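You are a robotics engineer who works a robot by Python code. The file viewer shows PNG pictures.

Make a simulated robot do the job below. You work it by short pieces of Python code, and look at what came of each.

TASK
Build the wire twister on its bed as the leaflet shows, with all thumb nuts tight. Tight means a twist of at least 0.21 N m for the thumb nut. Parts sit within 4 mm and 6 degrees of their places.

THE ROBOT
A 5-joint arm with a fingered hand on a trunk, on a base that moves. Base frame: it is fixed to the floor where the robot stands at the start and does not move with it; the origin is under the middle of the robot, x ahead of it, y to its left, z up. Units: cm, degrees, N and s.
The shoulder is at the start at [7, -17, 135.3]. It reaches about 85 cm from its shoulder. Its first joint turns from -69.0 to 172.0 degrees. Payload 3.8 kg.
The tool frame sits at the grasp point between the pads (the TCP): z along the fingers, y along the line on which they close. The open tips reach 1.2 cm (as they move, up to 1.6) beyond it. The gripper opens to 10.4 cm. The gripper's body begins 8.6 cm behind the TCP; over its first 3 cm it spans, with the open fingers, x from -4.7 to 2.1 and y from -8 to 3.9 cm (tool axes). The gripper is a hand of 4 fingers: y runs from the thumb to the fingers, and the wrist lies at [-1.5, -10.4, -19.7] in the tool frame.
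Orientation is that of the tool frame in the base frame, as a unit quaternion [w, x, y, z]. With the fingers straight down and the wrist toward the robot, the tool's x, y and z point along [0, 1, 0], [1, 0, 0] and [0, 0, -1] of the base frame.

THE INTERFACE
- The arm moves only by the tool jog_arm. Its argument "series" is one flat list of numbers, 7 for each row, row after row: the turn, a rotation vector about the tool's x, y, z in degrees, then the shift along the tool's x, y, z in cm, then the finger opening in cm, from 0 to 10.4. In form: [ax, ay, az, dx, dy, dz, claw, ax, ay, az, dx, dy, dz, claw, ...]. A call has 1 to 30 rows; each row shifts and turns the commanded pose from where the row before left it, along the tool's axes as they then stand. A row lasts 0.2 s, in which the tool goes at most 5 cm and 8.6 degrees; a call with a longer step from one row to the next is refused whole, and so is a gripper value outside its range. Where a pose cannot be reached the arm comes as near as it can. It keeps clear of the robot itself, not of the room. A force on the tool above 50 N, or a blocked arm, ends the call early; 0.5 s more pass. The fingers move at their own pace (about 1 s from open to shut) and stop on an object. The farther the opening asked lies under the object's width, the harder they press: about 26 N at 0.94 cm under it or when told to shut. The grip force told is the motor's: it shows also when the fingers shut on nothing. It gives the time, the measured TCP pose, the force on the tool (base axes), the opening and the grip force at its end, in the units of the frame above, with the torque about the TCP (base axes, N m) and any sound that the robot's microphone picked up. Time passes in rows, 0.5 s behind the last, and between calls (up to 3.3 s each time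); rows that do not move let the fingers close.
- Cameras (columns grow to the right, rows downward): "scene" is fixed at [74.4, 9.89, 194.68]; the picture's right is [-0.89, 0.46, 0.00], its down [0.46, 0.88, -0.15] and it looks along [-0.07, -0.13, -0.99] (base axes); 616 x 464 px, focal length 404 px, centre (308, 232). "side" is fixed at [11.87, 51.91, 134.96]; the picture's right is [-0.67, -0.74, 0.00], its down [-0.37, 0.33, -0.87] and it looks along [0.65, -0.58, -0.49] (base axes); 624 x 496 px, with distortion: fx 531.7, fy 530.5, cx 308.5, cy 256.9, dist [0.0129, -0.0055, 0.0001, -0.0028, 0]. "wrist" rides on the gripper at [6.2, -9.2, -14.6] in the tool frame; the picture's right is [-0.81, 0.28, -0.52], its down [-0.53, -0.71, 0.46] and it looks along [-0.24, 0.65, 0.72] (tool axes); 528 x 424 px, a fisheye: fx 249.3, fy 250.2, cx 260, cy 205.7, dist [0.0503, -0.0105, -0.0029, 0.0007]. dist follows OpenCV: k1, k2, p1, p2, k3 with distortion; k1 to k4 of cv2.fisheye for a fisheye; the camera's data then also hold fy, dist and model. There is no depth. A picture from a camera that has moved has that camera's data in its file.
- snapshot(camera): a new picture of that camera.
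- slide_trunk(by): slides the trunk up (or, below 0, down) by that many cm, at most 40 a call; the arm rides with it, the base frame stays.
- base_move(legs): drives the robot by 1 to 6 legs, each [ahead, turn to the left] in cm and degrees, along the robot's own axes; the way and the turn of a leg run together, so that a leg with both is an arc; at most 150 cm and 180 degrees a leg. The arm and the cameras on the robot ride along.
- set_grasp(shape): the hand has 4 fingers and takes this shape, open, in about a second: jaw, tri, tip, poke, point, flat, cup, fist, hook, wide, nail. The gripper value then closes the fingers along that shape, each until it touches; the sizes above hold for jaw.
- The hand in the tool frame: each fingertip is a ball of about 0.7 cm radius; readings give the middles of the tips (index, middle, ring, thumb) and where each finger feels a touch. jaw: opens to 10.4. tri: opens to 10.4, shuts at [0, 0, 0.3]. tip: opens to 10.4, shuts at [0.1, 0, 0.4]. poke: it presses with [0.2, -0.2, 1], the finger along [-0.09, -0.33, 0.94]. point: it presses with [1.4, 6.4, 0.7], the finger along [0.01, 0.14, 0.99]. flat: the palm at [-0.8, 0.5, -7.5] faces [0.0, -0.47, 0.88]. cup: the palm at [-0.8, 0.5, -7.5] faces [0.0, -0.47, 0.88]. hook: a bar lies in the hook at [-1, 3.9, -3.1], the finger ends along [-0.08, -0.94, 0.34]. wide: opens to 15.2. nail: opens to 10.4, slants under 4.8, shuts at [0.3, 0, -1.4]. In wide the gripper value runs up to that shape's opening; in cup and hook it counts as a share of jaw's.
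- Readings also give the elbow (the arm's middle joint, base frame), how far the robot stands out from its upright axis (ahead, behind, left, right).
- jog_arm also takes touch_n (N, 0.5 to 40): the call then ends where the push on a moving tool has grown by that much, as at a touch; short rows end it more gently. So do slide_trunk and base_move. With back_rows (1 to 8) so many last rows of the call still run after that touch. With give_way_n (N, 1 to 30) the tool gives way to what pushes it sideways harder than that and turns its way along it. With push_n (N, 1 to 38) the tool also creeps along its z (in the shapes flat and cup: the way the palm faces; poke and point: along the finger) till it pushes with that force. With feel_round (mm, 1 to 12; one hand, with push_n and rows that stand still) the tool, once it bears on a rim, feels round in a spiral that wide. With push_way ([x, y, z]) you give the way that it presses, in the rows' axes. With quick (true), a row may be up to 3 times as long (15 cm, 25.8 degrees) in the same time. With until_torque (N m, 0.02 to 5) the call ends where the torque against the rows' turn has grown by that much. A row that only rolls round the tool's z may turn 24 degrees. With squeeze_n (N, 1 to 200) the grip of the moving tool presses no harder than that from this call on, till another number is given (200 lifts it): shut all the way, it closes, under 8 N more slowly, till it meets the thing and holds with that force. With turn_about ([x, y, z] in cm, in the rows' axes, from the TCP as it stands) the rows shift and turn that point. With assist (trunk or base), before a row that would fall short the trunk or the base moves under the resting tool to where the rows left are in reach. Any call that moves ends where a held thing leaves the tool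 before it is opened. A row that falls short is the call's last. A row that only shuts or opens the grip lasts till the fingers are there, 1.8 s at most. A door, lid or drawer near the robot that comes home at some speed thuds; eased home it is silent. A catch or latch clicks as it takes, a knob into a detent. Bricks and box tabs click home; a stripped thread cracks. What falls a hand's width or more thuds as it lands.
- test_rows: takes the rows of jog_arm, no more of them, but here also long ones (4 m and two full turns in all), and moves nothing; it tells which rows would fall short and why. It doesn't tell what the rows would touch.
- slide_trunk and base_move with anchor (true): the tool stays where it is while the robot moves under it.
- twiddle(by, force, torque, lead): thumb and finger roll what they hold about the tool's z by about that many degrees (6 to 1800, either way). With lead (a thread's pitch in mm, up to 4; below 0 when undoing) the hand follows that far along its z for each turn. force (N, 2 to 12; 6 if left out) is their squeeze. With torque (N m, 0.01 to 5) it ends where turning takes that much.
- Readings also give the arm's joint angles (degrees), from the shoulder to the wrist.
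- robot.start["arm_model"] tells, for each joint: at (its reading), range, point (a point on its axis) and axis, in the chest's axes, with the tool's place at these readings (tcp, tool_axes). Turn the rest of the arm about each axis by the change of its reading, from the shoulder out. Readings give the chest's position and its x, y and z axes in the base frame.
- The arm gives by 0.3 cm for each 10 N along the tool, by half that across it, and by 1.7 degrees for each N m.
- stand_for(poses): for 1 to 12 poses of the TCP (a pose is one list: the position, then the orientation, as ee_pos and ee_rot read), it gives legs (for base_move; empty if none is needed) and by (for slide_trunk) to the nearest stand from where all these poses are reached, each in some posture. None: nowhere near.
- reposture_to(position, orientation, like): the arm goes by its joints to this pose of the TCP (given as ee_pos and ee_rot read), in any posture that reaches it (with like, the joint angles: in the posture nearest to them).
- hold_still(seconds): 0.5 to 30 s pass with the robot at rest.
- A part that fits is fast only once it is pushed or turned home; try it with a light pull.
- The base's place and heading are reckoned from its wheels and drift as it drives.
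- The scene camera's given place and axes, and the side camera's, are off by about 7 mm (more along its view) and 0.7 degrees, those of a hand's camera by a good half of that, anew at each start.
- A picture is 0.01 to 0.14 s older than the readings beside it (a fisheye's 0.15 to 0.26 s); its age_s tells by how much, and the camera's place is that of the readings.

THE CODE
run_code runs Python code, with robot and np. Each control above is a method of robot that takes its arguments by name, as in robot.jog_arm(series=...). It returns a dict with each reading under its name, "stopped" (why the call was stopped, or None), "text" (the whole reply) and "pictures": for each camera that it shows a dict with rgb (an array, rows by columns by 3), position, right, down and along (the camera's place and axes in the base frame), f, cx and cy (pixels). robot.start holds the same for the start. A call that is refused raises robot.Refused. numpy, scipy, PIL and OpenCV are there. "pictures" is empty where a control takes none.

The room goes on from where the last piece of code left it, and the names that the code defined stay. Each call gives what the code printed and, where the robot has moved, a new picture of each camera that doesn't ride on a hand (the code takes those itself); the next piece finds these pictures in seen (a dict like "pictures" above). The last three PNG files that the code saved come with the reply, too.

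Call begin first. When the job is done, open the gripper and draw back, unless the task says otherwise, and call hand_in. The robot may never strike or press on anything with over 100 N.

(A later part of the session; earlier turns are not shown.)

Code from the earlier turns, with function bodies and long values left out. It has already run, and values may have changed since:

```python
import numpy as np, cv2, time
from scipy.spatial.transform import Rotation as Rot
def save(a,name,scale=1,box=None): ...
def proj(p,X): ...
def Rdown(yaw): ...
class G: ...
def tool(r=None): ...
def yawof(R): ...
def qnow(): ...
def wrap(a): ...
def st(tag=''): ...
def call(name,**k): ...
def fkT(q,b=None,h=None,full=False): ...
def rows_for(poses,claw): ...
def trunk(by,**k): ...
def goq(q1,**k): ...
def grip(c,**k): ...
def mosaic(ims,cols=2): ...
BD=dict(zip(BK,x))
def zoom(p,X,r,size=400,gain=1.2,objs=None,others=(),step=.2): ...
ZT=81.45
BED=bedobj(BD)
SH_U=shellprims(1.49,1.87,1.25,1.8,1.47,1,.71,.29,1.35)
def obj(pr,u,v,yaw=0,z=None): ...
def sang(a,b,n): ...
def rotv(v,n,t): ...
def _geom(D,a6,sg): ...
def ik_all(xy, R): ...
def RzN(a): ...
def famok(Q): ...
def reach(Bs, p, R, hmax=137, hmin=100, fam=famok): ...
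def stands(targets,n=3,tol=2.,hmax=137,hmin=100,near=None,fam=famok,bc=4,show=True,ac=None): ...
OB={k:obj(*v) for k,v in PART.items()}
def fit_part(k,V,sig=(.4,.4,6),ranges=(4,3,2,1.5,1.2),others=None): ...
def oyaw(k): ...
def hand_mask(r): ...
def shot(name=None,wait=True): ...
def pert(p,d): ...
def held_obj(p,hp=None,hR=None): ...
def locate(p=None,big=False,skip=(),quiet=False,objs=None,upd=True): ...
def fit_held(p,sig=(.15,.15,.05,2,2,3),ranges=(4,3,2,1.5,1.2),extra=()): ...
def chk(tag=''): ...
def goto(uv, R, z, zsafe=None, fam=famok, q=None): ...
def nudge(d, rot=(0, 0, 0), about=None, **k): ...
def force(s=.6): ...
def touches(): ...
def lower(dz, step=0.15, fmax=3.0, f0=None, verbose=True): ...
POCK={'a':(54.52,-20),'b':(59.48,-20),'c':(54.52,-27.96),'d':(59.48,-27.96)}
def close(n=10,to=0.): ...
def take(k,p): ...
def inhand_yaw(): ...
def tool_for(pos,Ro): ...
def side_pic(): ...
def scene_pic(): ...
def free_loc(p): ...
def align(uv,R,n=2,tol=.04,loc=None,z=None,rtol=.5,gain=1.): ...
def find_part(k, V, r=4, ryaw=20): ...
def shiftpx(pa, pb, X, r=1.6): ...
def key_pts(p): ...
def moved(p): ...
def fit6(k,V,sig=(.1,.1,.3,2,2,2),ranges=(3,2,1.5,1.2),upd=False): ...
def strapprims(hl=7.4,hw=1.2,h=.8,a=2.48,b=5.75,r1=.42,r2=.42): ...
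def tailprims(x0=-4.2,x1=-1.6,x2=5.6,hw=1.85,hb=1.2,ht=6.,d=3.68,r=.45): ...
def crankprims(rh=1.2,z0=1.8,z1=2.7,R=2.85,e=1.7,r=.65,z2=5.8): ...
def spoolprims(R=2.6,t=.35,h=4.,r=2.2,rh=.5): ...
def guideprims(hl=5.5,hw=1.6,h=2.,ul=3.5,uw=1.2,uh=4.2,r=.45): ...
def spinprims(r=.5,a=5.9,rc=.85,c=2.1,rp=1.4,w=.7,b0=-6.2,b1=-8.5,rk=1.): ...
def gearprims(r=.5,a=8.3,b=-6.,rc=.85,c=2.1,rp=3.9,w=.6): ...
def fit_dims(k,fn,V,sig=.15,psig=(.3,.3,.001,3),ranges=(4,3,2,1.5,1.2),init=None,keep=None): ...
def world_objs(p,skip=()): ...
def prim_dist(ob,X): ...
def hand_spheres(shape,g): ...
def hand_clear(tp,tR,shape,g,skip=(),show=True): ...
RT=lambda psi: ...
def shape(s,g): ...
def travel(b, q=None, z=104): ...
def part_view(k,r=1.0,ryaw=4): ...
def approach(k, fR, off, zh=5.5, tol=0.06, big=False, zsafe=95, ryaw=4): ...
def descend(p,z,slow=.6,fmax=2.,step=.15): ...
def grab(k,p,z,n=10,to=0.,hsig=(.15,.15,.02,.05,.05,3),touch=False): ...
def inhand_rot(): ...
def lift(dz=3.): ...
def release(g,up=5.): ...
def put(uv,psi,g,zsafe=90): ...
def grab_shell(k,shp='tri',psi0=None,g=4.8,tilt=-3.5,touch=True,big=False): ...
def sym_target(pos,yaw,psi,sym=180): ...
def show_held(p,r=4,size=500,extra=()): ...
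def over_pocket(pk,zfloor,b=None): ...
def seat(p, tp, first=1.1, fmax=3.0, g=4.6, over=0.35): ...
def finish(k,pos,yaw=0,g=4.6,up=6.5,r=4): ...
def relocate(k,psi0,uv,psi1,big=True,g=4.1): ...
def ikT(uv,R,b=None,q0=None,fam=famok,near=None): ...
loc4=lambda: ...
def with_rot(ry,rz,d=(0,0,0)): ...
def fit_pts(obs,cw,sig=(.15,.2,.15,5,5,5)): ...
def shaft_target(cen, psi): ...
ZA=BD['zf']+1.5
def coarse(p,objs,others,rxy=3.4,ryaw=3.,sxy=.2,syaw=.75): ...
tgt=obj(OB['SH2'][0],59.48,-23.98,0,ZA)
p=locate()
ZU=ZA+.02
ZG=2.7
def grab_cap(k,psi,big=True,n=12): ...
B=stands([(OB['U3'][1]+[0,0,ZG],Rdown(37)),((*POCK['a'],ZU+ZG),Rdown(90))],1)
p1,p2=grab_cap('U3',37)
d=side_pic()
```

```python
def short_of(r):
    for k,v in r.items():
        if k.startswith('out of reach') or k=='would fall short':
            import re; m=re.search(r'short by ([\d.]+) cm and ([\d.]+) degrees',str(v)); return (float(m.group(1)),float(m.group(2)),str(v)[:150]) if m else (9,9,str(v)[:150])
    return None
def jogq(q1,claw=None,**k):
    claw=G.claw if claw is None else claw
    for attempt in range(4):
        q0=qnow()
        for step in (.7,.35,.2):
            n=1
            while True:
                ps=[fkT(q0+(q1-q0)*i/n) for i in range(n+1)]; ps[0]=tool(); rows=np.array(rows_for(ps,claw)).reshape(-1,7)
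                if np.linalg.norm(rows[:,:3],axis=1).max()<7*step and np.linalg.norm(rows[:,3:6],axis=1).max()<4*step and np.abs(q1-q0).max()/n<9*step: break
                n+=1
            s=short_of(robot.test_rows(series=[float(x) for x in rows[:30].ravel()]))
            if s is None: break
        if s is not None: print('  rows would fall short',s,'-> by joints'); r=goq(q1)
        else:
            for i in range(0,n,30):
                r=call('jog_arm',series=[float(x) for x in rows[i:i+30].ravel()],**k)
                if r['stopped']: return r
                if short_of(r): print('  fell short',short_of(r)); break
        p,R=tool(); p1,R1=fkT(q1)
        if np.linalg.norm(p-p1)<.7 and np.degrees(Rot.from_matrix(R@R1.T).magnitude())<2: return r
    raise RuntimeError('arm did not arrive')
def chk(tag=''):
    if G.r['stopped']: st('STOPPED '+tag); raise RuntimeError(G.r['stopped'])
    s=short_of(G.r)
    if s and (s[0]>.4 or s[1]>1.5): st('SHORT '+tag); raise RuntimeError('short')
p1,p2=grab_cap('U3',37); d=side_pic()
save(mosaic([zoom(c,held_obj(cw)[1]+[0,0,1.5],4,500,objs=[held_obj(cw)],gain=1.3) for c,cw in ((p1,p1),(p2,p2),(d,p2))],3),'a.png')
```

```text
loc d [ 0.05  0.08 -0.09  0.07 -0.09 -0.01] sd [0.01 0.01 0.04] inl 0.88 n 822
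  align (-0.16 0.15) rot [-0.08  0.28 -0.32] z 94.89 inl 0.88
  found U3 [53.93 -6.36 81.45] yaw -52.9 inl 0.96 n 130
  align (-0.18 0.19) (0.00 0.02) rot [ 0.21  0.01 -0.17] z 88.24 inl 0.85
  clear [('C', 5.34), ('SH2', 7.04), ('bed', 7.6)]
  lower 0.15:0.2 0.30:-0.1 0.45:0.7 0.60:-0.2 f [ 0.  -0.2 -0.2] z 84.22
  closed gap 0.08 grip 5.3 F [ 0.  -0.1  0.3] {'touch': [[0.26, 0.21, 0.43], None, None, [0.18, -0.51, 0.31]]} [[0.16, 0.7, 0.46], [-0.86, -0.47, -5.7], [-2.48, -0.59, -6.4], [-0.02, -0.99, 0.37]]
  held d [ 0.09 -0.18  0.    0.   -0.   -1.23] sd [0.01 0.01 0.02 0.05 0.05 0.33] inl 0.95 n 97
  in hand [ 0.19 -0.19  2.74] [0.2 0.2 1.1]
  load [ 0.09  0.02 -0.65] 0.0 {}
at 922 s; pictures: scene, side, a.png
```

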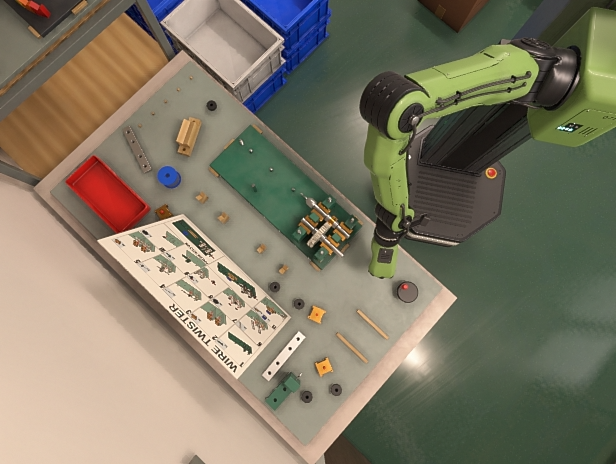

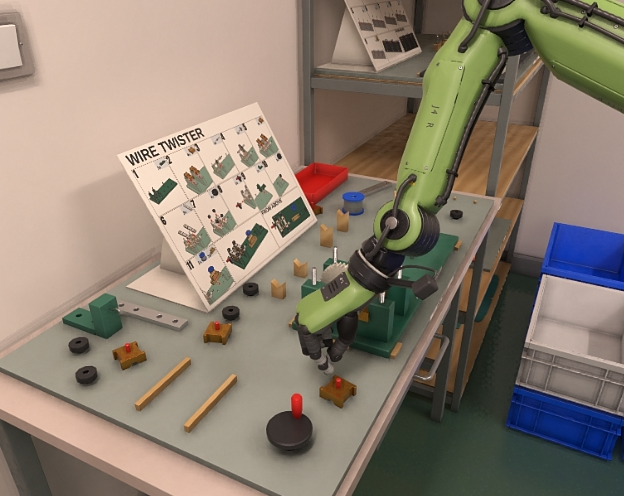

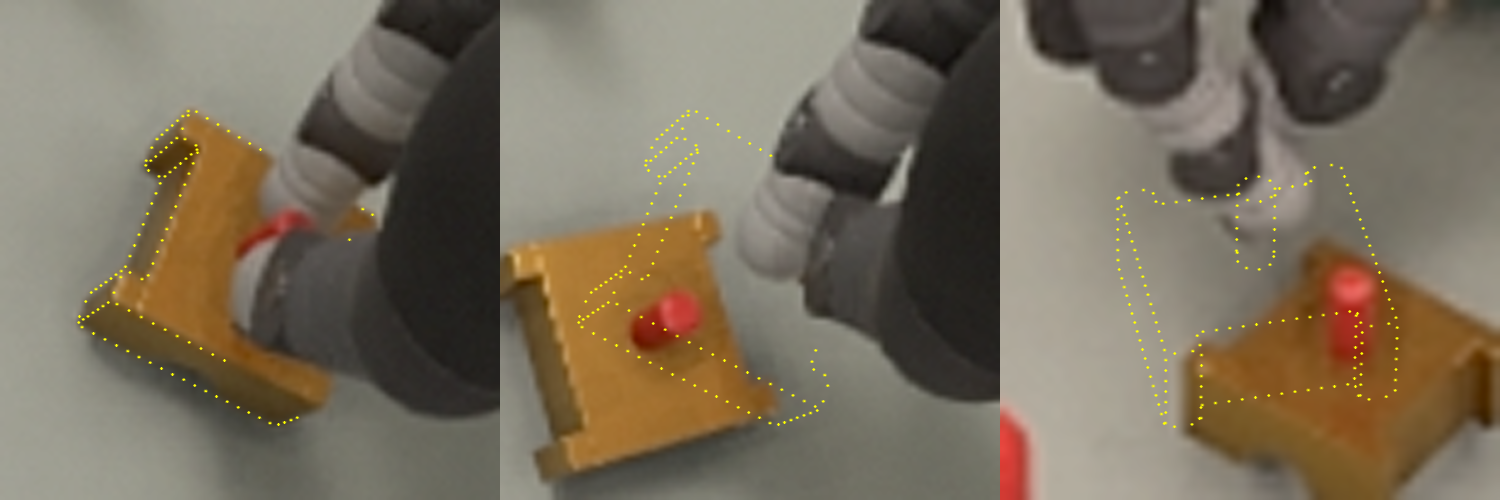

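```python
G.held=None; G.f0=np.zeros(3); grip(2.2); trunk(4); shape('tri',2.2)
OB['U3']=obj(SH_U,52.6,-5.5,-10); p=locate(skip=['U3'],quiet=True); find_part('U3',[p,side_pic()],2.5,44)
def grab_cap(k,psi,big=True,n=6,shp='tri',x=-.03,y=0.,zg=ZG):
    shape(shp,2.2)
    p,(tp,R)=approach(k,lambda:Rdown(psi),(x,y,zg),zh=4.,tol=.045,big=big,zsafe=95 if big else 89)
    if hand_clear(tp,R,shp,2.2,[k])<.1: raise RuntimeError('no room')
    p1=grab(k,p,tp[2],n,hsig=(.15,.2,.02,.05,.05,6)); return p1
psi=yawof(tool()[1]); p1=grab_cap('U3',60,big=False)
for i in range(2): call('hold_still',seconds=1.5); print(G.r['finger_gap'],G.r['grip_force'],touches(),G.r['fingertips'])
trunk(.4); print(force(1.),G.r['finger_gap'],G.r['grip_force'],touches()); p2=locate(quiet=True); d=side_pic()
save(mosaic([zoom(c,held_obj(cw)[1]+[0,0,1.5],4,500,objs=[held_obj(cw)],gain=1.3) for c,cw in ((p1,p1),(p2,p2),(d,p2))],3),'a.png')
```

```text
found U3 [52.18 -6.54 81.45] yaw -11.7 inl 0.91 n 164
  align (0.02 0.05) rot [-0.03  0.15  0.63] z 88.91 inl 0.85
  found U3 [52.17 -6.55 81.45] yaw -11.9 inl 0.93 n 111
  align (-0.01 0.01) (-0.05 -0.05) (0.00 0.02) rot [ 0.08 -0.25 -0.28] z 88.17 inl 0.85
  clear [('C', 3.77), ('bed', 6.64), ('L3', 7.88)]
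  lower 0.15:-0.3 0.30:0.2 0.45:0.3 0.60:-0.3 f [ 0.5  0.4 -0.3] z 84.18
  closed gap 0.01 grip 4.1 F [-0.4 -0.4 -0.1] {'touch': [None, [-0.33, 0.81, 0.22], None, None]} [[0.88, 0.1, 0.37], [-0.96, 0.48, 0.24], [-2.53, -0.45, -6.32], [-0.02, -0.33, 0.23]]
  held d [-0.06  0.09  0.   -0.    0.    2.22] sd [0.01 0.02 0.02 0.05 0.05 0.57] inl 0.84 n 53
  in hand [-0.07  0.2   2.72] [ 0.2 -0.3 15.6]
0.01 3.7 {'touch': [None, [-0.26, 0.78, 0.15], None, None]} [[0.88, 0.1, 0.37], [-0.96, 0.48, 0.24], [-2.53, -0.45, -6.32], [-0.02, -0.33, 0.23]]
0.01 4.2 {'touch': [None, [-0.33, 0.77, 0.17], None, None]} [[0.88, 0.1, 0.37], [-0.96, 0.48, 0.24], [-2.53, -0.45, -6.32], [-0.02, -0.33, 0.23]]
[-0.12 -0.12  0.01] 0.01 3.2 {}
at 951 s; pictures: scene, side, a.png
```

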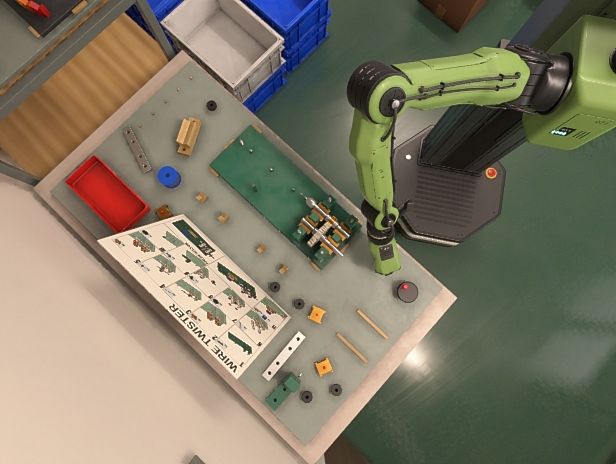

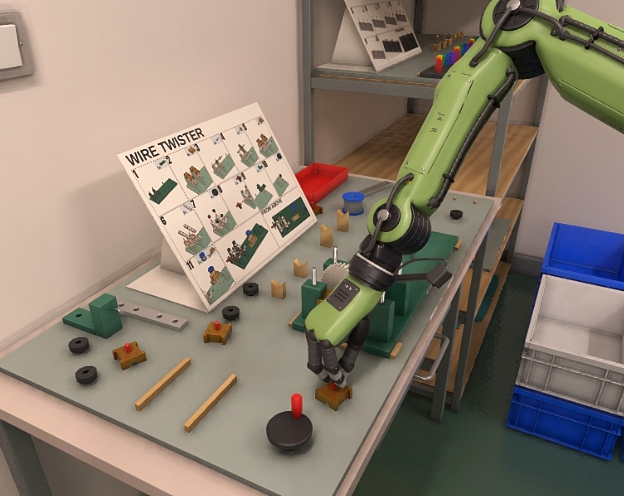

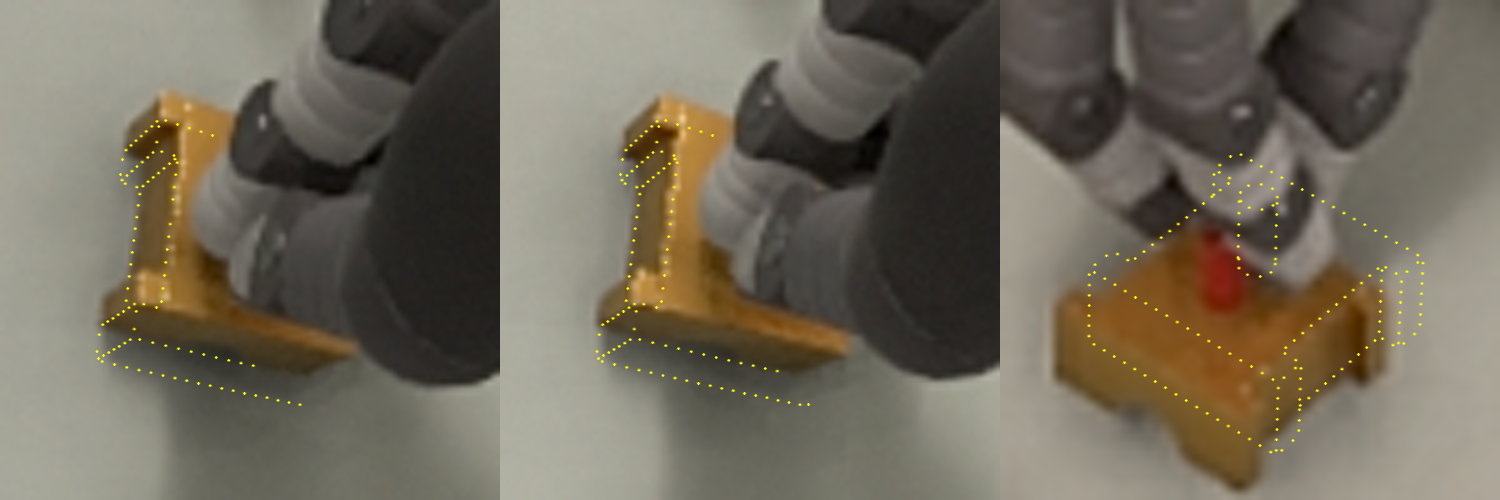

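```python
G.held=None; G.f0=np.zeros(3); trunk(4); grip(2.2); shape('tip',2.2)
p=locate(skip=['U3'],quiet=True); find_part('U3',[p,side_pic()],2.,20)
def grab_cap(k,psi,big=True,n=3,x=.0,y=-.1,zg=ZG,g=2.):
    shape('tip',g); R=Rdown(psi)
    p,(tp,R)=approach(k,lambda:R,(x,y,zg),zh=4.,tol=.08,big=big,zsafe=95 if big else 89)
    if hand_clear(tp,R,'tip',g,[k])<.1: raise RuntimeError('no room')
    descend(p,tp[2]+.12,slow=.3)
    def loc():
        p=locate(quiet=True,skip=[k]); fit_part(k,[p],(.1,.1,2),(2,1.5,1.2)); return p
    for i in range(8):
        p=loc(); tpn,tR=p['tool']; e=tR.T@(OB[k][1]-tpn)-[x,y,zg]; print('(%.2f %.2f)'%(e[0],e[1]),end=' ')
        if abs(e[0])<.03 and abs(e[1])<.12: break
        nudge(tR@[e[0],e[1]*(abs(e[1])>.05),0]*[1,1,0]+[0,0,tp[2]+.12-tpn[2]])
    trunk(tp[2]-p['tool'][0][2]); p=loc(); close(n); take(k,p); print(G.hp); p1=locate(quiet=True); fit_held(p1,(.1,.2,.02,.05,.05,5)); G.ref=p1; print('  in hand',G.hp,inhand_rot()); return p1
p1=grab_cap('U3',60,big=False)
for i in range(2): call('hold_still',seconds=1.5); print(G.r['finger_gap'],G.r['grip_force'],touches(),G.r['fingertips'])
trunk(.4); print(force(1.),G.r['finger_gap'],G.r['grip_force'],touches(),G.r['fingertips']); p2=locate(quiet=True); d=side_pic()
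save(mosaic([zoom(c,held_obj(cw)[1]+[0,0,1.5],4,500,objs=[held_obj(cw)],gain=1.3) for c,cw in ((p1,p1),(p2,p2),(d,p2))],3),'a.png')
```

```text
found U3 [52.47 -5.83 81.45] yaw -14.7 inl 0.90 n 138
  align (0.08 -0.05) rot [-0.01  0.02  0.06] z 88.95 inl 0.87
  found U3 [52.48 -5.83 81.45] yaw -14.5 inl 0.91 n 104
  align (0.11 -0.05) (-0.02 0.00) rot [-0.01 -0.01  0.08] z 88.15 inl 0.87
  clear [('C', 3.39), ('bed', 7.08), ('L3', 8.62)]
  lower 0.15:0.2 0.30:-0.1 f [ 0.2 -0.1 -0.1] z 84.33
(0.05 -0.07) (-0.04 -0.07) (0.05 0.08) (-0.07 -0.05) (0.05 0.06) (0.02 -0.03)   closed gap 0.08 grip 3.0 F [ 0.2 -0.2 -0.4] {'touch': [[0.06, 0.3, 0.48], None, None, [0.05, -0.38, 0.28]]} [[0.06, 0.84, 0.47], [-0.83, -0.43, -5.33], [-2.52, -0.59, -5.98], [-0.01, -0.93, 0.28]]
[-0.06 -0.17  2.71]
  held d [-0.02  0.07  0.    0.   -0.   -1.11] sd [0.01 0.02 0.02 0.05 0.05 0.37] inl 0.94 n 91
  in hand [-0.08 -0.1   2.71] [-0.1 -0.1 16.6]
0.08 3.0 {'touch': [[0.06, 0.37, 0.51], None, None, [0.01, -0.35, 0.37]]} [[0.06, 0.84, 0.47], [-0.83, -0.43, -5.33], [-2.52, -0.59, -5.98], [-0.01, -0.93, 0.28]]
0.2 3.2 {'touch': [[0.1, 0.31, 0.47], None, None, [0.02, -0.42, 0.29]]} [[0.06, 0.84, 0.47], [-0.83, -0.43, -5.33], [-2.51, -0.62, -6.1], [-0.01, -0.93, 0.28]]
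[-0.38  0.   -1.18] 0.2 2.7 {'touch': [[0.13, 0.25, 0.31], None, None, [0.06, -0.34, 0.3]]} [[0.06, 0.84, 0.47], [-0.83, -0.43, -5.33], [-2.51, -0.62, -6.1], [-0.01, -0.93, 0.28]]
at 985 s; pictures: scene, side, a.png
```

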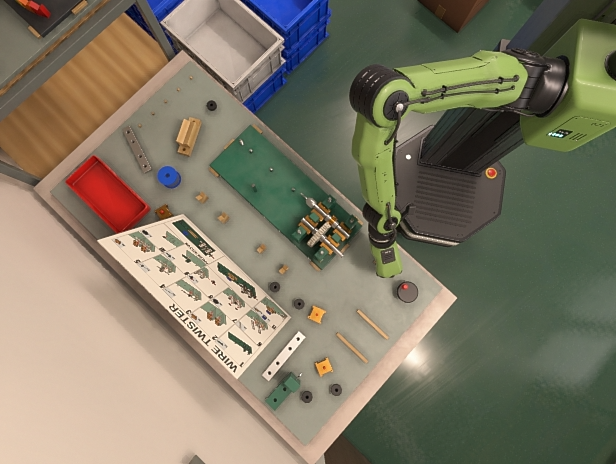

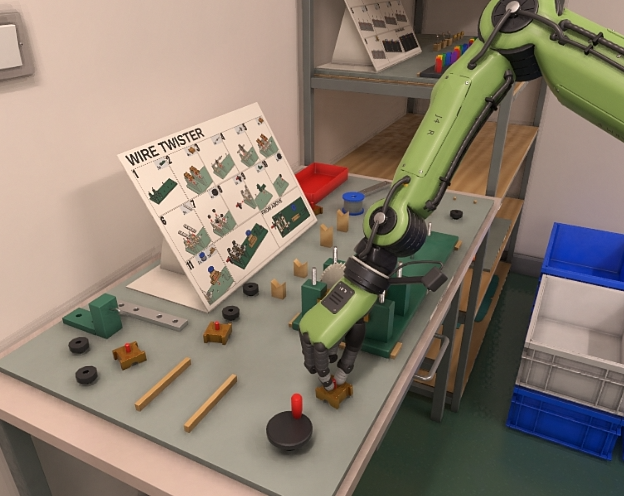

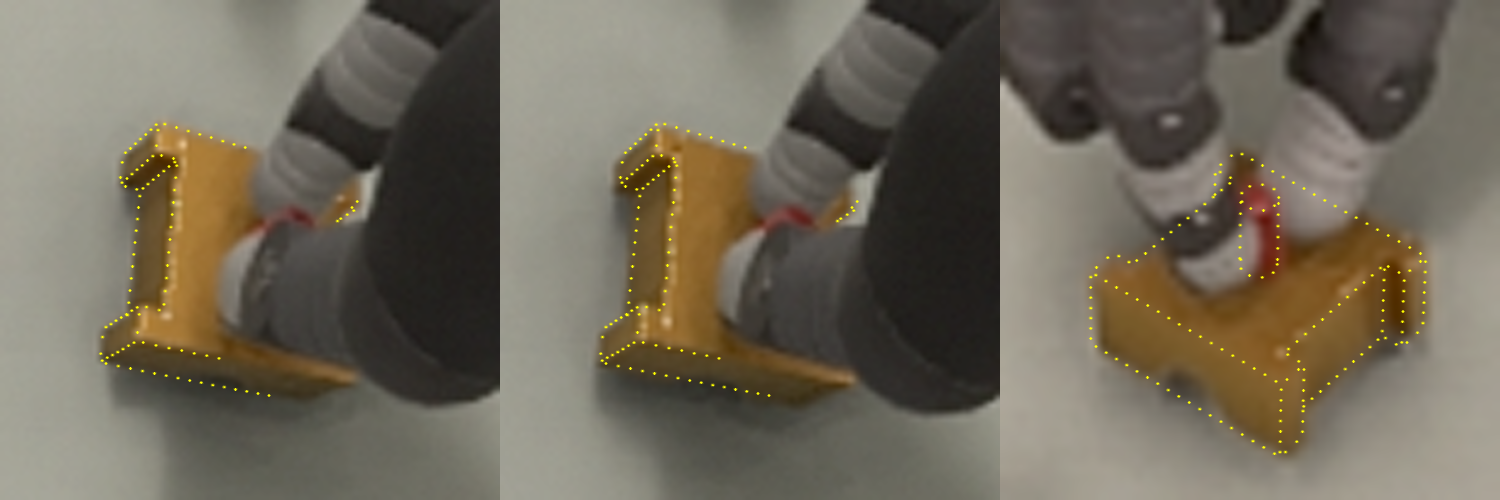

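```python
G.ref=p2; t0=G.r['time_s']
for d_ in ([2,-1,0],[-2,1,0]):
    trunk(1.); nudge(d_); trunk(-1.); p=shot(); print(round(G.r['time_s']-t0,1),moved(p),G.r['finger_gap'],G.r['grip_force'],G.r.get('touch'),G.r['fingertips'][0],G.r['fingertips'][3])
call('hold_still',seconds=10); p=locate(quiet=True); print(round(G.r['time_s']-t0,1),moved(p),G.r['finger_gap'],G.r['grip_force'],G.r.get('touch'),G.r['mean force']); d=side_pic()
save(mosaic([zoom(c,held_obj(cw)[1]+[0,0,1.5],4,500,objs=[held_obj(cw)],gain=1.3) for c,cw in ((p,p),(d,p))],2),'a.png')
```

```text
3.4 [[-0.0, 0.08], [0.03, 0.03]] 0.2 3.0 [[0.05, 0.34, 0.44], None, None, [-0.01, -0.28, 0.24]] [0.06, 0.84, 0.47] [-0.01, -0.93, 0.28]
7.3 [[-0.02, -0.14], [0.0, -0.01]] 0.2 2.9 [[0.08, 0.29, 0.43], None, None, [-0.01, -0.28, 0.31]] [0.06, 0.84, 0.47] [-0.01, -0.93, 0.28]
17.8 [[-0.03, -0.2], [-0.01, -0.04]] 0.2 3.0 [[0.16, 0.33, 0.45], None, None, [0.07, -0.31, 0.36]] [0.25, -0.45, -1.12]
at 1003 s; pictures: scene, side, a.png
```

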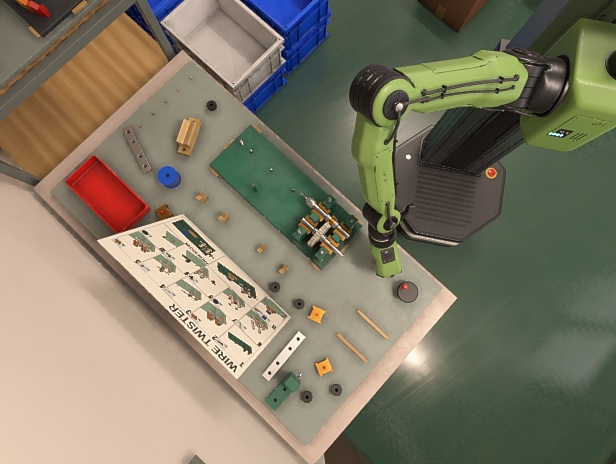

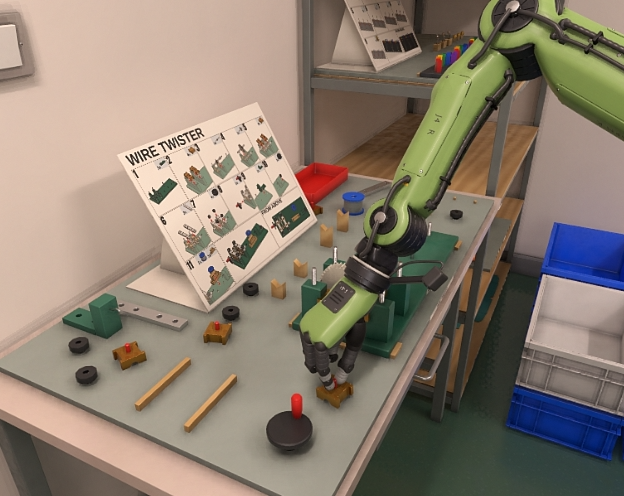

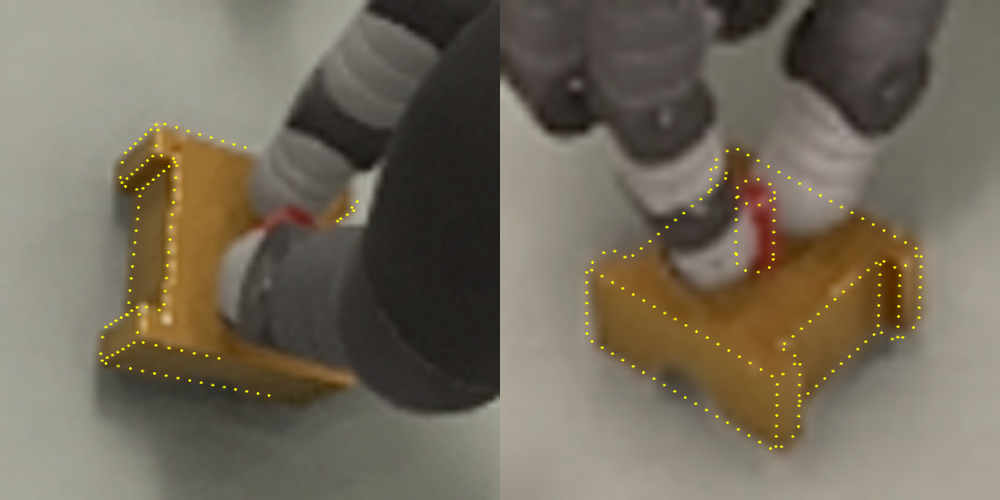

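```python
def held2(p,sig=(.08,.08,.04,2,2,2)):
    d=dict(side_pic(),tool=p['tool']); S=hand_spheres(G.r['shape'] if G.r['shape']!='nail' else 'tip',max(G.r['finger_gap'],0)); X=S[:,:3]@p['tool'][1].T+p['tool'][0]; m=np.zeros(d['rgb'].shape[:2],np.uint8)
    for (u,v),x,r in zip(proj(d,X),X,S[:,3]): cv2.circle(m,(int(round(u)),int(round(v))),int(r*1.15*d['f']/np.linalg.norm(x-d['position']))+1,1,-1)
    d['mask']=m; return fit_held(p,sig,ranges=(2,1.5,1.2),extra=[d])
held2(p); print(G.hp,inhand_rot()); G.f0=np.array([0,0,-1.2])
def over_pocket(pk,zfloor,b=None,psi=90):
    if b is not None: travel(b)
    elif tool()[0][2]<97.5: trunk(97.5-tool()[0][2])
    tp,tR=sym_target((*POCK[pk],zfloor),0,psi); goto(tp,tR,97,zsafe=97)
    if b is not None: locate(big=True)
    p=align(tp,tR,2,tol=.2,rtol=1.); zh=tp[2]+BD['ztop']+.45-zfloor
    trunk(zh+.4-p['tool'][0][2]); p=locate(quiet=True); fit_held(p,(.05,.05,.03,.7,.7,1.5),ranges=(2,1.5,1.2)); tp,tR=sym_target((*POCK[pk],zfloor),0,psi); hand_clear(tp,tR,G.r['shape'],1.2)
    p=align(tp,tR,8,tol=.04,z=zh,gain=.8); print('  gap',G.r['finger_gap'],G.r.get('touch'),'t',G.r['time_s']); return p,tp
p,tp=over_pocket('a',ZU); show_held(p)
```

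```text
held d [ 0.04 -0.12  0.03  3.25  0.69  0.12] sd [0.02 0.02 0.03 0.7  0.66 0.36] inl 0.88 n 101
[-0.04 -0.22  2.74] [-3.1  1.5 16.5]
  align (0.15 -0.14) rot [ 0.12 -0.1   0.26] z 96.80 inl 0.84
  held d [ 0.   -0.05  0.01  0.5   0.33  1.21] sd [0.02 0.02 0.03 0.57 0.51 0.39] inl 0.87 n 85
  clear [('bed', 0.7), ('SH1', 0.98), ('L3', 1.59)]
  align (0.12 -0.06) (0.03 -0.02) (0.03 -0.02) rot [ 0.02 -0.05  0.24] z 92.45 inl 0.84
  gap 0.21 [[0.0, 0.29, 0.45], None, None, [0.0, -0.34, 0.33]] t 1014.8
at 1015 s; pictures: scene, side, a.png
```

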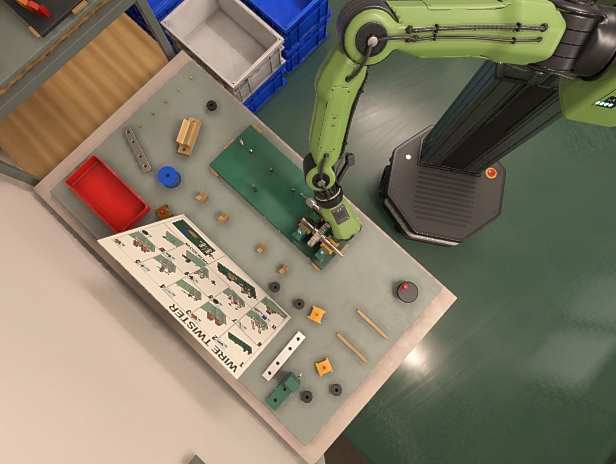

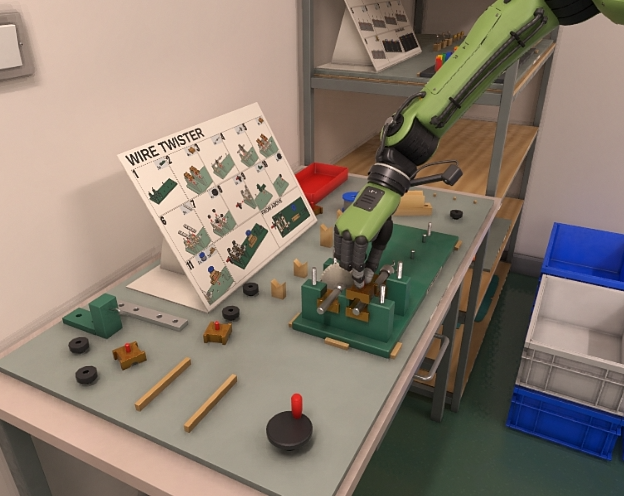

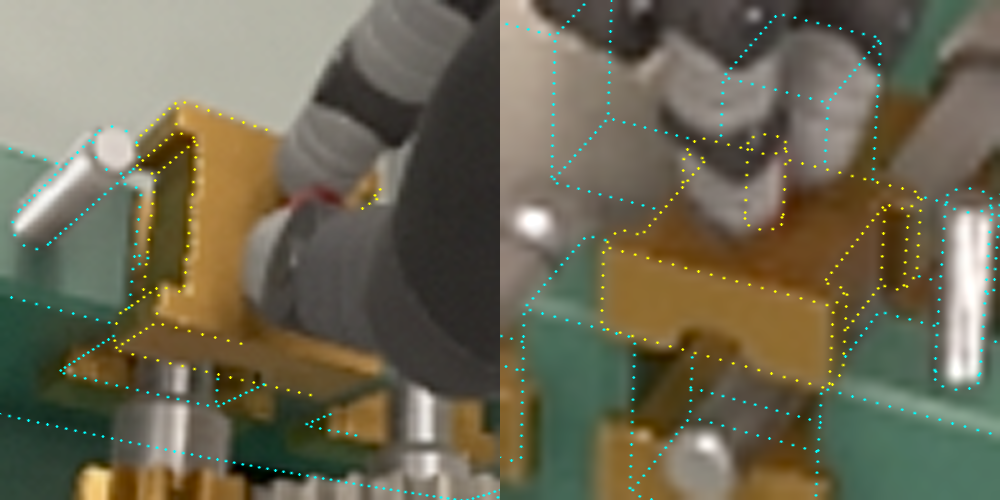

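```python
def seat_light(p,tp,fmax=1.5,over=.25):
    z0=p['tool'][0][2]; tot=z0-tp[2]; d,f=lower(tot+over,.15,fmax,f0=G.f0); print('  short by %.2f'%(tot-d),touches()); return tot-d
s_=seat_light(p,tp)
if s_<.25: finish('U3',(*POCK['a'],ZU),g=1.4,up=5)
else: show_held(locate())
```

```text
lower 0.90:0.1 1.05:-0.4 1.20:-0.3 1.35:-0.2 1.50:-0.2 1.65:-0.1 1.80:2.5 f [-0.4 -0.4  2.5] z 90.61
  short by 0.05 {'touch': [[0.13, 0.36, 0.39], None, None, [0.05, -0.42, 0.24]]}
  touch after opening [None, None, None, [0.52, -2.0, 1.15]]
  fit6 U3 [ 0.09  0.1   0.   -0.9  -0.38 -0.26] sd [0.03 0.03 0.04 0.67 0.83 0.46] inl 0.86 n 111
at 1033 s; pictures: scene, side, a.png
```

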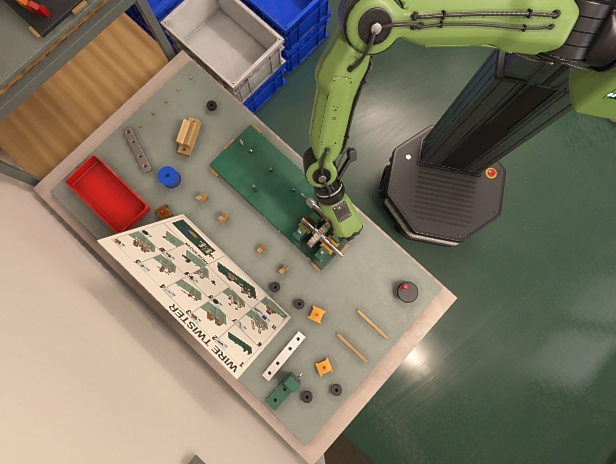

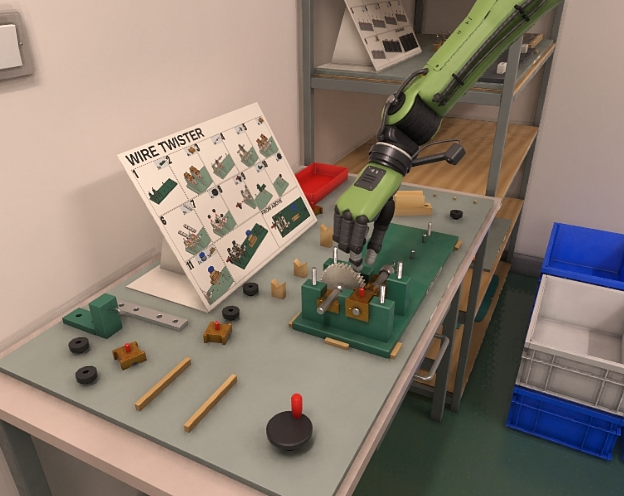

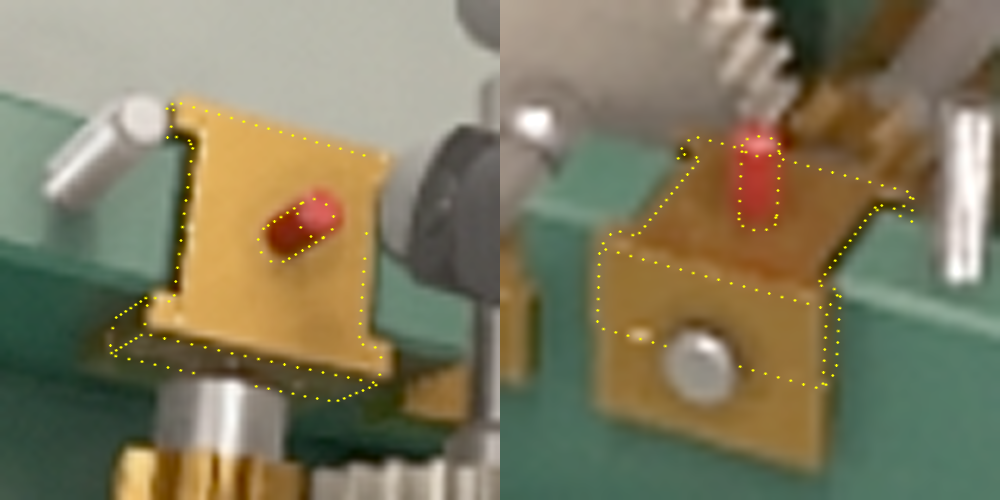

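```python
fam2=lambda Q:(Q[:,0]<-15)&(Q[:,1]>45)&(Q[:,4]>-30)
for k,pk in (('U1','b'),('U2','c'),('U2','a'),('U4','d')):
    for pp in (45,60,105,120,135):
        a=wrap(oyaw(k)+pp); a=a if -50<a<130 else wrap(a+180); tg=OB[k][1]+[0,0,ZG]
        c=hand_clear(tg,Rdown(a),'tip',2.,[k],show=False)
        if c<.3: print(k,pp,'no room',round(c,1)); continue
        print(k,pk,pp,'pick',round(a),'room %.1f'%c,end=' ')
        if not stands([(tg,Rdown(a)),((*POCK[pk],ZU+ZG),Rdown(pp))],1,fam=fam2,tol=1.5,hmax=139): print()
```

```text
U1 b 45 pick -30 room 2.4 stand [29. 42. 20.] margin 5.7 clear 6.9 of 26 [([-60, 82, 82, -19, 125], 133), ([-60, 73, 29, 76, 52], 131)]
U1 b 60 pick -15 room 2.8 stand [ 29.  42. -10.] margin 8.9 clear 4.6 of 37 [([-55, 131, 93, -7, 134], 116), ([-57, 115, 51, 78, 55], 117)]
U1 b 105 pick 30 room 3.1 stand [-1.  0. 30.] margin 9.6 clear 17.5 of 162 [([-53, 136, 73, 17, 136], 107), ([-56, 118, 70, 62, 54], 121)]
U1 b 120 pick 45 room 2.7 stand [ -1. -24.  50.] margin 10.3 clear 24.3 of 183 [([-56, 133, 73, 14, 137], 110), ([-55, 117, 80, 49, 58], 124)]
U1 b 135 pick 60 room 2.2 stand [ -1. -36.  60.] margin 12.0 clear 24.9 of 215 [([-53, 133, 60, 31, 132], 103), ([-54, 121, 75, 58, 58], 120)]
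U2 c 45 pick 111 room 2.5 
U2 c 60 pick 126 room 3.4 
U2 c 105 pick -9 room 3.0 
U2 c 120 pick 6 room 3.0 
U2 c 135 pick 21 room 2.5 
U2 a 45 pick 111 room 2.5 stand [32. 42. 10.] margin 2.5 clear 4.4 of 1 [([-63, 128, 50, 88, 37], 108), ([-64, 76, 42, 68, 46], 134)]
U2 a 60 pick 126 room 3.4 
U2 a 105 pick -9 room 3.0 
U2 a 120 pick 6 room 3.0 
U2 a 135 pick 21 room 2.5 
U4 45 no room -0.9
U4 60 no room 0.1
U4 d 105 pick 1 room 1.5 stand [ 17. -42.  60.] margin 8.9 clear 6.9 of 87 [([-57, 71, 74, -17, 120], 136), ([-56, 103, 121, -5, 65], 131)]
U4 d 120 pick 16 room 0.6 stand [ 14. -45.  60.] margin 12.0 clear 9.9 of 175 [([-54, 74, 69, -5, 110], 134), ([-54, 114, 112, 13, 64], 128)]
U4 135 no room -0.1
at 1033 s; pictures: none, as the robot has not moved
```

```python
def cap_to(k,pk,pp,b=None):
    a=wrap(oyaw(k)+pp); a=a if -50<a<130 else wrap(a+180)
    if b is not None: travel(b)
    p1=grab_cap(k,a); call('hold_still',seconds=1); trunk(.5); f=force(1.); print('  load',f,G.r['finger_gap'],G.r['grip_force'],touches())
    assert f[2]<-.7 and G.r.get('touch'), 'not held'
    trunk(1.5); p=locate(quiet=True); held2(p); print('  ',G.hp,inhand_rot()); G.f0=np.array([0,0,-1.2])
    p,tp=over_pocket(pk,ZU,psi=pp); show_held(p); return p,tp
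p,tp=cap_to('U1','b',116,[-1,-21,47])
```

```text
drove to [ -1.8 -21.   45.7]
  loc d [ 0.35  0.55 -0.05  0.07  0.02  0.4 ] sd [0.02 0.02 0.03] inl 0.90 n 636
  align (-0.28 -0.54) (0.01 0.02) rot [-0.37 -0.09 -0.28] z 95.14 inl 0.88
  found U1 [75.12 -9.94 81.45] yaw 108.2 inl 0.96 n 125
  align (0.09 0.11) (-0.08 -0.01) rot [0.14 0.04 0.09] z 88.19 inl 0.93
  clear [('N2', 2.76), ('S1', 4.44), ('leaf', 5.37)]
  lower 0.15:-0.2 0.30:-0.2 f [-0.  -0.  -0.2] z 84.29
(0.00 -0.08)   closed gap 0.28 grip 3.6 F [-0.  -0.4  0.5] {'touch': [[0.21, 0.47, 0.62], None, None, [0.19, -0.52, 0.44]]} [[0.23, 0.83, 0.4], [-0.66, -0.34, -5.31], [-2.51, -0.57, -6.12], [-0.04, -0.99, 0.29]]
[ 0.03 -0.2   2.67]
  held d [ 0.03  0.13 -0.   -0.   -0.   -1.34] sd [0.01 0.01 0.02 0.05 0.05 0.3 ] inl 0.95 n 105
  in hand [ 0.06 -0.07  2.67] [  0.1   0.1 158. ]
  load [ 0.02 -0.19 -1.17] 0.29 2.9 {'touch': [[0.19, 0.38, 0.34], None, None, [-0.03, -0.41, 0.31]]}
  held d [-0.02  0.   -0.01 -0.17 -0.53 -4.98] sd [0.02 0.02 0.03 0.58 0.63 0.33] inl 0.86 n 101
   [ 0.04 -0.07  2.65] [ -0.3   0.5 162.9]
  align (-0.08 -0.05) rot [-0.07 -0.04  0.15] z 97.00 inl 0.86
  held d [-0.02 -0.09  0.02  0.24 -0.55  3.07] sd [0.01 0.02 0.03 0.58 0.53 0.35] inl 0.78 n 72
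  clear [('bed', 0.64), ('SH2', 0.65), ('L4', 1.55)]
  align (-0.13 0.01) (0.02 0.03) rot [ 0.05  0.19 -0.11] z 92.48 inl 0.86
  gap 0.18 [[0.11, 0.32, 0.4], None, None, [-0.06, -0.48, 0.4]] t 1079.5
at 1079 s; pictures: scene, side, a.png
```

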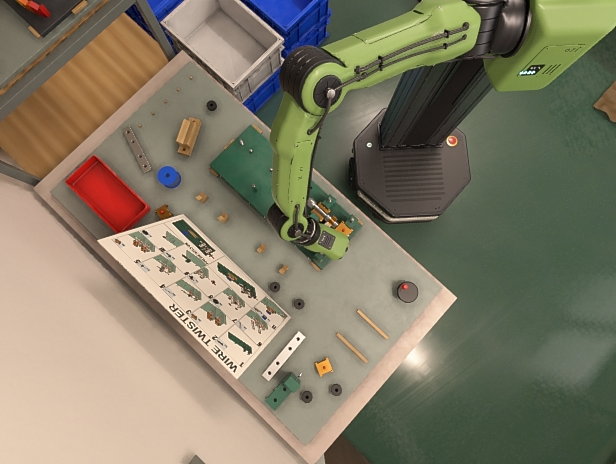

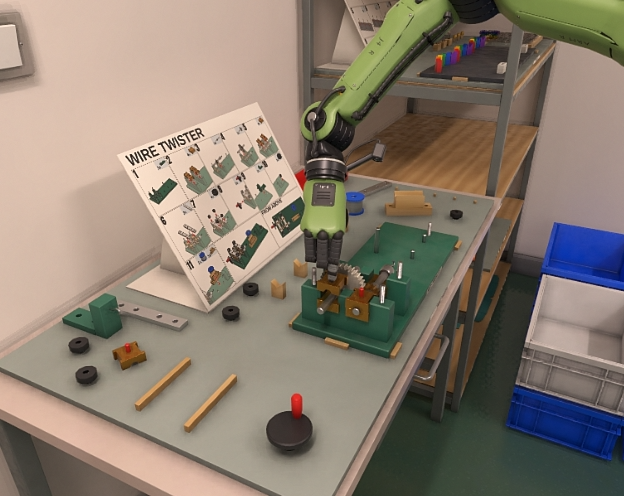

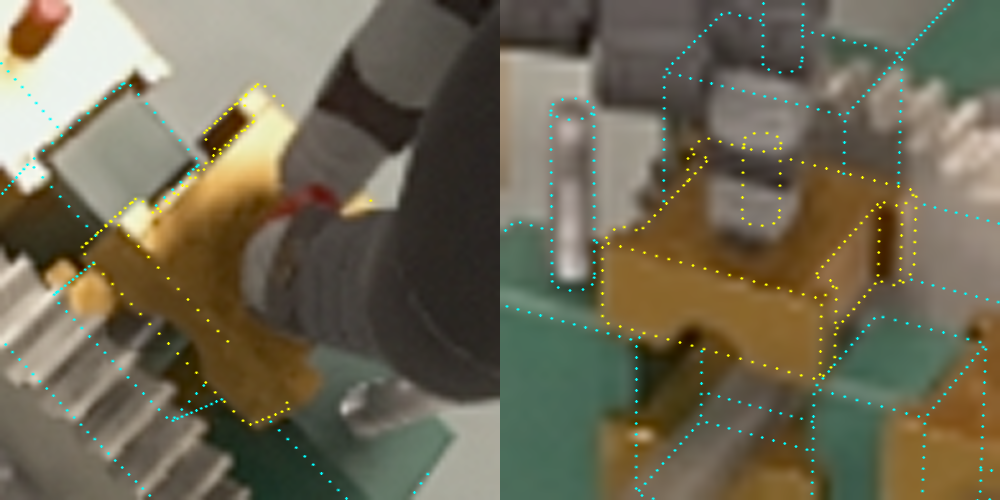

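```python
def final_align(pk,zfloor,pp,n=4):
    for i in range(n):
        p=locate(quiet=True); held2(p,(.06,.06,.03,1.,1.,2.5)); tp,tR=sym_target((*POCK[pk],zfloor),0,pp); ho=held_obj(p); e=ho[1][:2]-POCK[pk]; r=Rot.from_matrix(tR@p['tool'][1].T).as_rotvec(degrees=True); print('  off',e,r)
        if np.abs(e).max()<.06 and abs(r[2])<1.2 and np.abs(r[:2]).max()<2: return p,tp
        p=align(tp,tR,5,tol=.04,z=tp[2]+BD['ztop']+.45-zfloor,gain=.8)
    return p,tp
p,tp=final_align('b',ZU,116)
s_=seat_light(p,tp)
if s_<.25: finish('U1',(*POCK['b'],ZU),g=1.3,up=5)
else: show_held(locate())
```

```text
held d [-0.04 -0.05 -0.    0.86 -0.81 -1.36] sd [0.01 0.02 0.02 0.67 0.55 0.33] inl 0.79 n 95
  off [ 0.05 -0.08] [ 0.55  1.22 -1.47]
  align (0.01 0.06) (0.02 -0.02) rot [-0.1  -0.04 -0.13] z 92.34 inl 0.85
  held d [-0.03 -0.02  0.01  0.92  0.18 -4.32] sd [0.02 0.02 0.02 0.6  0.57 0.37] inl 0.79 n 89
  off [0.   0.01] [ 0.67  0.09 -4.48]
  align (0.01 -0.04) (0.02 -0.04) (-0.02 -0.01) rot [-0.09 -0.09  0.06] z 92.37 inl 0.85
  held d [ 0.05  0.03 -0.01  0.09  0.62  1.49] sd [0.01 0.02 0.02 0.55 0.53 0.35] inl 0.82 n 98
  off [-0.05  0.03] [ 0.2  -0.7   1.54]
  align (0.01 -0.04) (-0.04 -0.01) (0.07 -0.02) (-0.02 0.03) rot [ 0.15 -0.11  0.  ] z 92.35 inl 0.85
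  held d [-0.04 -0.01 -0.01  0.28 -0.01 -2.67] sd [0.01 0.02 0.02 0.56 0.53 0.35] inl 0.81 n 95
  off [ 0.06 -0.02] [ 0.35  0.05 -2.69]
  align (-0.05 0.01) (0.00 -0.00) rot [-0.3   0.13 -0.13] z 92.40 inl 0.82
  lower 0.90:-0.2 1.05:-0.1 1.20:-0.1 1.35:-0.5 1.50:-0.0 1.65:-0.3 1.80:2.8 f [-0.6 -0.5  2.8] z 90.66
  short by 0.10 {'touch': [[0.05, 0.34, 0.39], None, None, [0.09, -0.75, 0.64]]}
  touch after opening [None, None, None, [0.08, -1.88, 1.26]]
  fit6 U1 [ 0.03  0.12 -0.   -0.1  -0.64 -0.09] sd [0.02 0.03 0.04 0.71 0.76 0.46] inl 0.91 n 120
at 1112 s; pictures: scene, side, a.png
```

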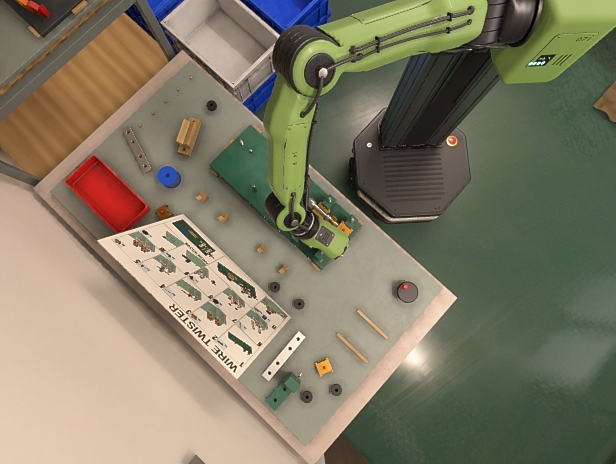

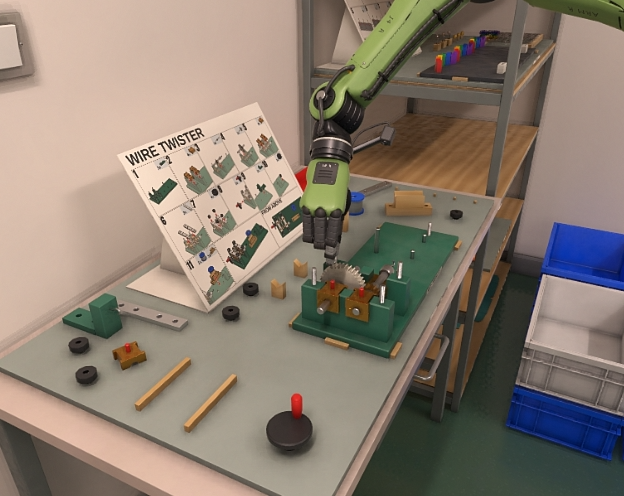

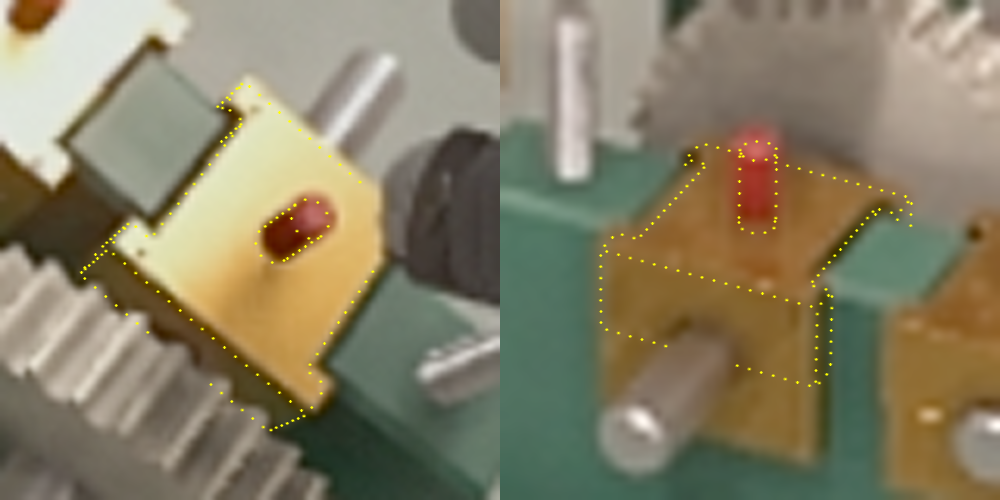

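```python
ZG=2.76
B=stands([(OB['U2'][1]+[0,0,ZG],Rdown(55)),((66,-9,ZT+ZG),Rdown(110))],1,fam=fam2,near=[8,-9,50])
travel(B[0]); p1=grab_cap('U2',55,zg=ZG); call('hold_still',seconds=1); trunk(.5); f=force(1.); print('  load',f,G.r['finger_gap'],G.r['grip_force'],touches())
assert f[2]<-.7 and G.r.get('touch'), 'not held'
G.f0=np.array([0,0,-1.2]); trunk(5); p=put((66,-9),110,2.,zsafe=90)
B=stands([(OB['U2'][1]+[0,0,ZG],Rdown(wrap(oyaw('U2')+105+180))),((*POCK['c'],ZU+ZG),Rdown(105))],2,fam=fam2,hmax=139)
```

```text
stand [ 11. -15.  50.] margin 11.6 clear 10.8 of 228 [([-50, 133, 78, 16, 129], 108), ([-54, 113, 96, 28, 63], 121)]
  drove to [ 11.  -14.8  50.5]
  loc d [ 0.04 -0.29  0.04  0.02  0.16  0.08] sd [0.02 0.02 0.05] inl 0.90 n 498
  align (0.02 0.23) rot [-0.05 -0.1  -0.13] z 95.13 inl 0.91
  found U2 [83.82  0.77 81.45] yaw 66.0 inl 0.93 n 119
  align (-0.02 0.23) (0.02 0.01) rot [ 0.08  0.01 -0.14] z 88.22 inl 0.90
  clear [('N3', 2.67), ('T', 3.21), ('N4', 5.3)]
  lower 0.15:-0.0 0.30:0.2 f [ 0.3 -0.4  0.2] z 84.21
(0.00 0.01)   closed gap 0.26 grip 3.3 F [-0.   0.2  0.1] {'touch': [[0.22, 0.29, 0.32], None, None, [-0.04, -0.47, 0.3]]} [[0.11, 0.72, 0.41], [-0.73, -0.38, -5.3], [-2.51, -0.68, -6.01], [-0.08, -1.11, 0.29]]
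[ 0.02 -0.12  2.77]
  held d [ 0.02 -0.01 -0.    0.   -0.   -0.97] sd [0.01 0.02 0.02 0.05 0.05 0.39] inl 0.94 n 72
  in hand [ 0.04 -0.13  2.77] [ -0.1   0.1 101.7]
  load [ 0.22  0.23 -1.23] 0.17 3.4 {'touch': [[0.1, 0.3, 0.45], None, None, [0.11, -0.44, 0.3]]}
  clear [('bed', 4.14), ('R2', 4.18), ('SH2', 6.27)]
  lower 0.12:-0.3 0.24:-0.2 0.36:-0.2 0.48:-0.0 0.60:0.1 0.72:1.9 f [-0.2 -0.2  1.9] z 84.11
  left at [65.89 -9.02 81.45] 121.8
  found U2 [65.88 -9.12 81.45] yaw 126.4 inl 0.95 n 122
stand [-10. -24.  50.] margin 9.1 clear 33.3 of 199 [([-52, 134, 71, 20, 133], 107), ([-57, 107, 70, 51, 60], 127)]
stand [ -4. -36.  60.] margin 7.7 clear 27.9 of 199 [([-58, 134, 80, 3, 141], 114), ([-57, 101, 86, 30, 63], 132)]
at 1167 s; pictures: scene, side
```

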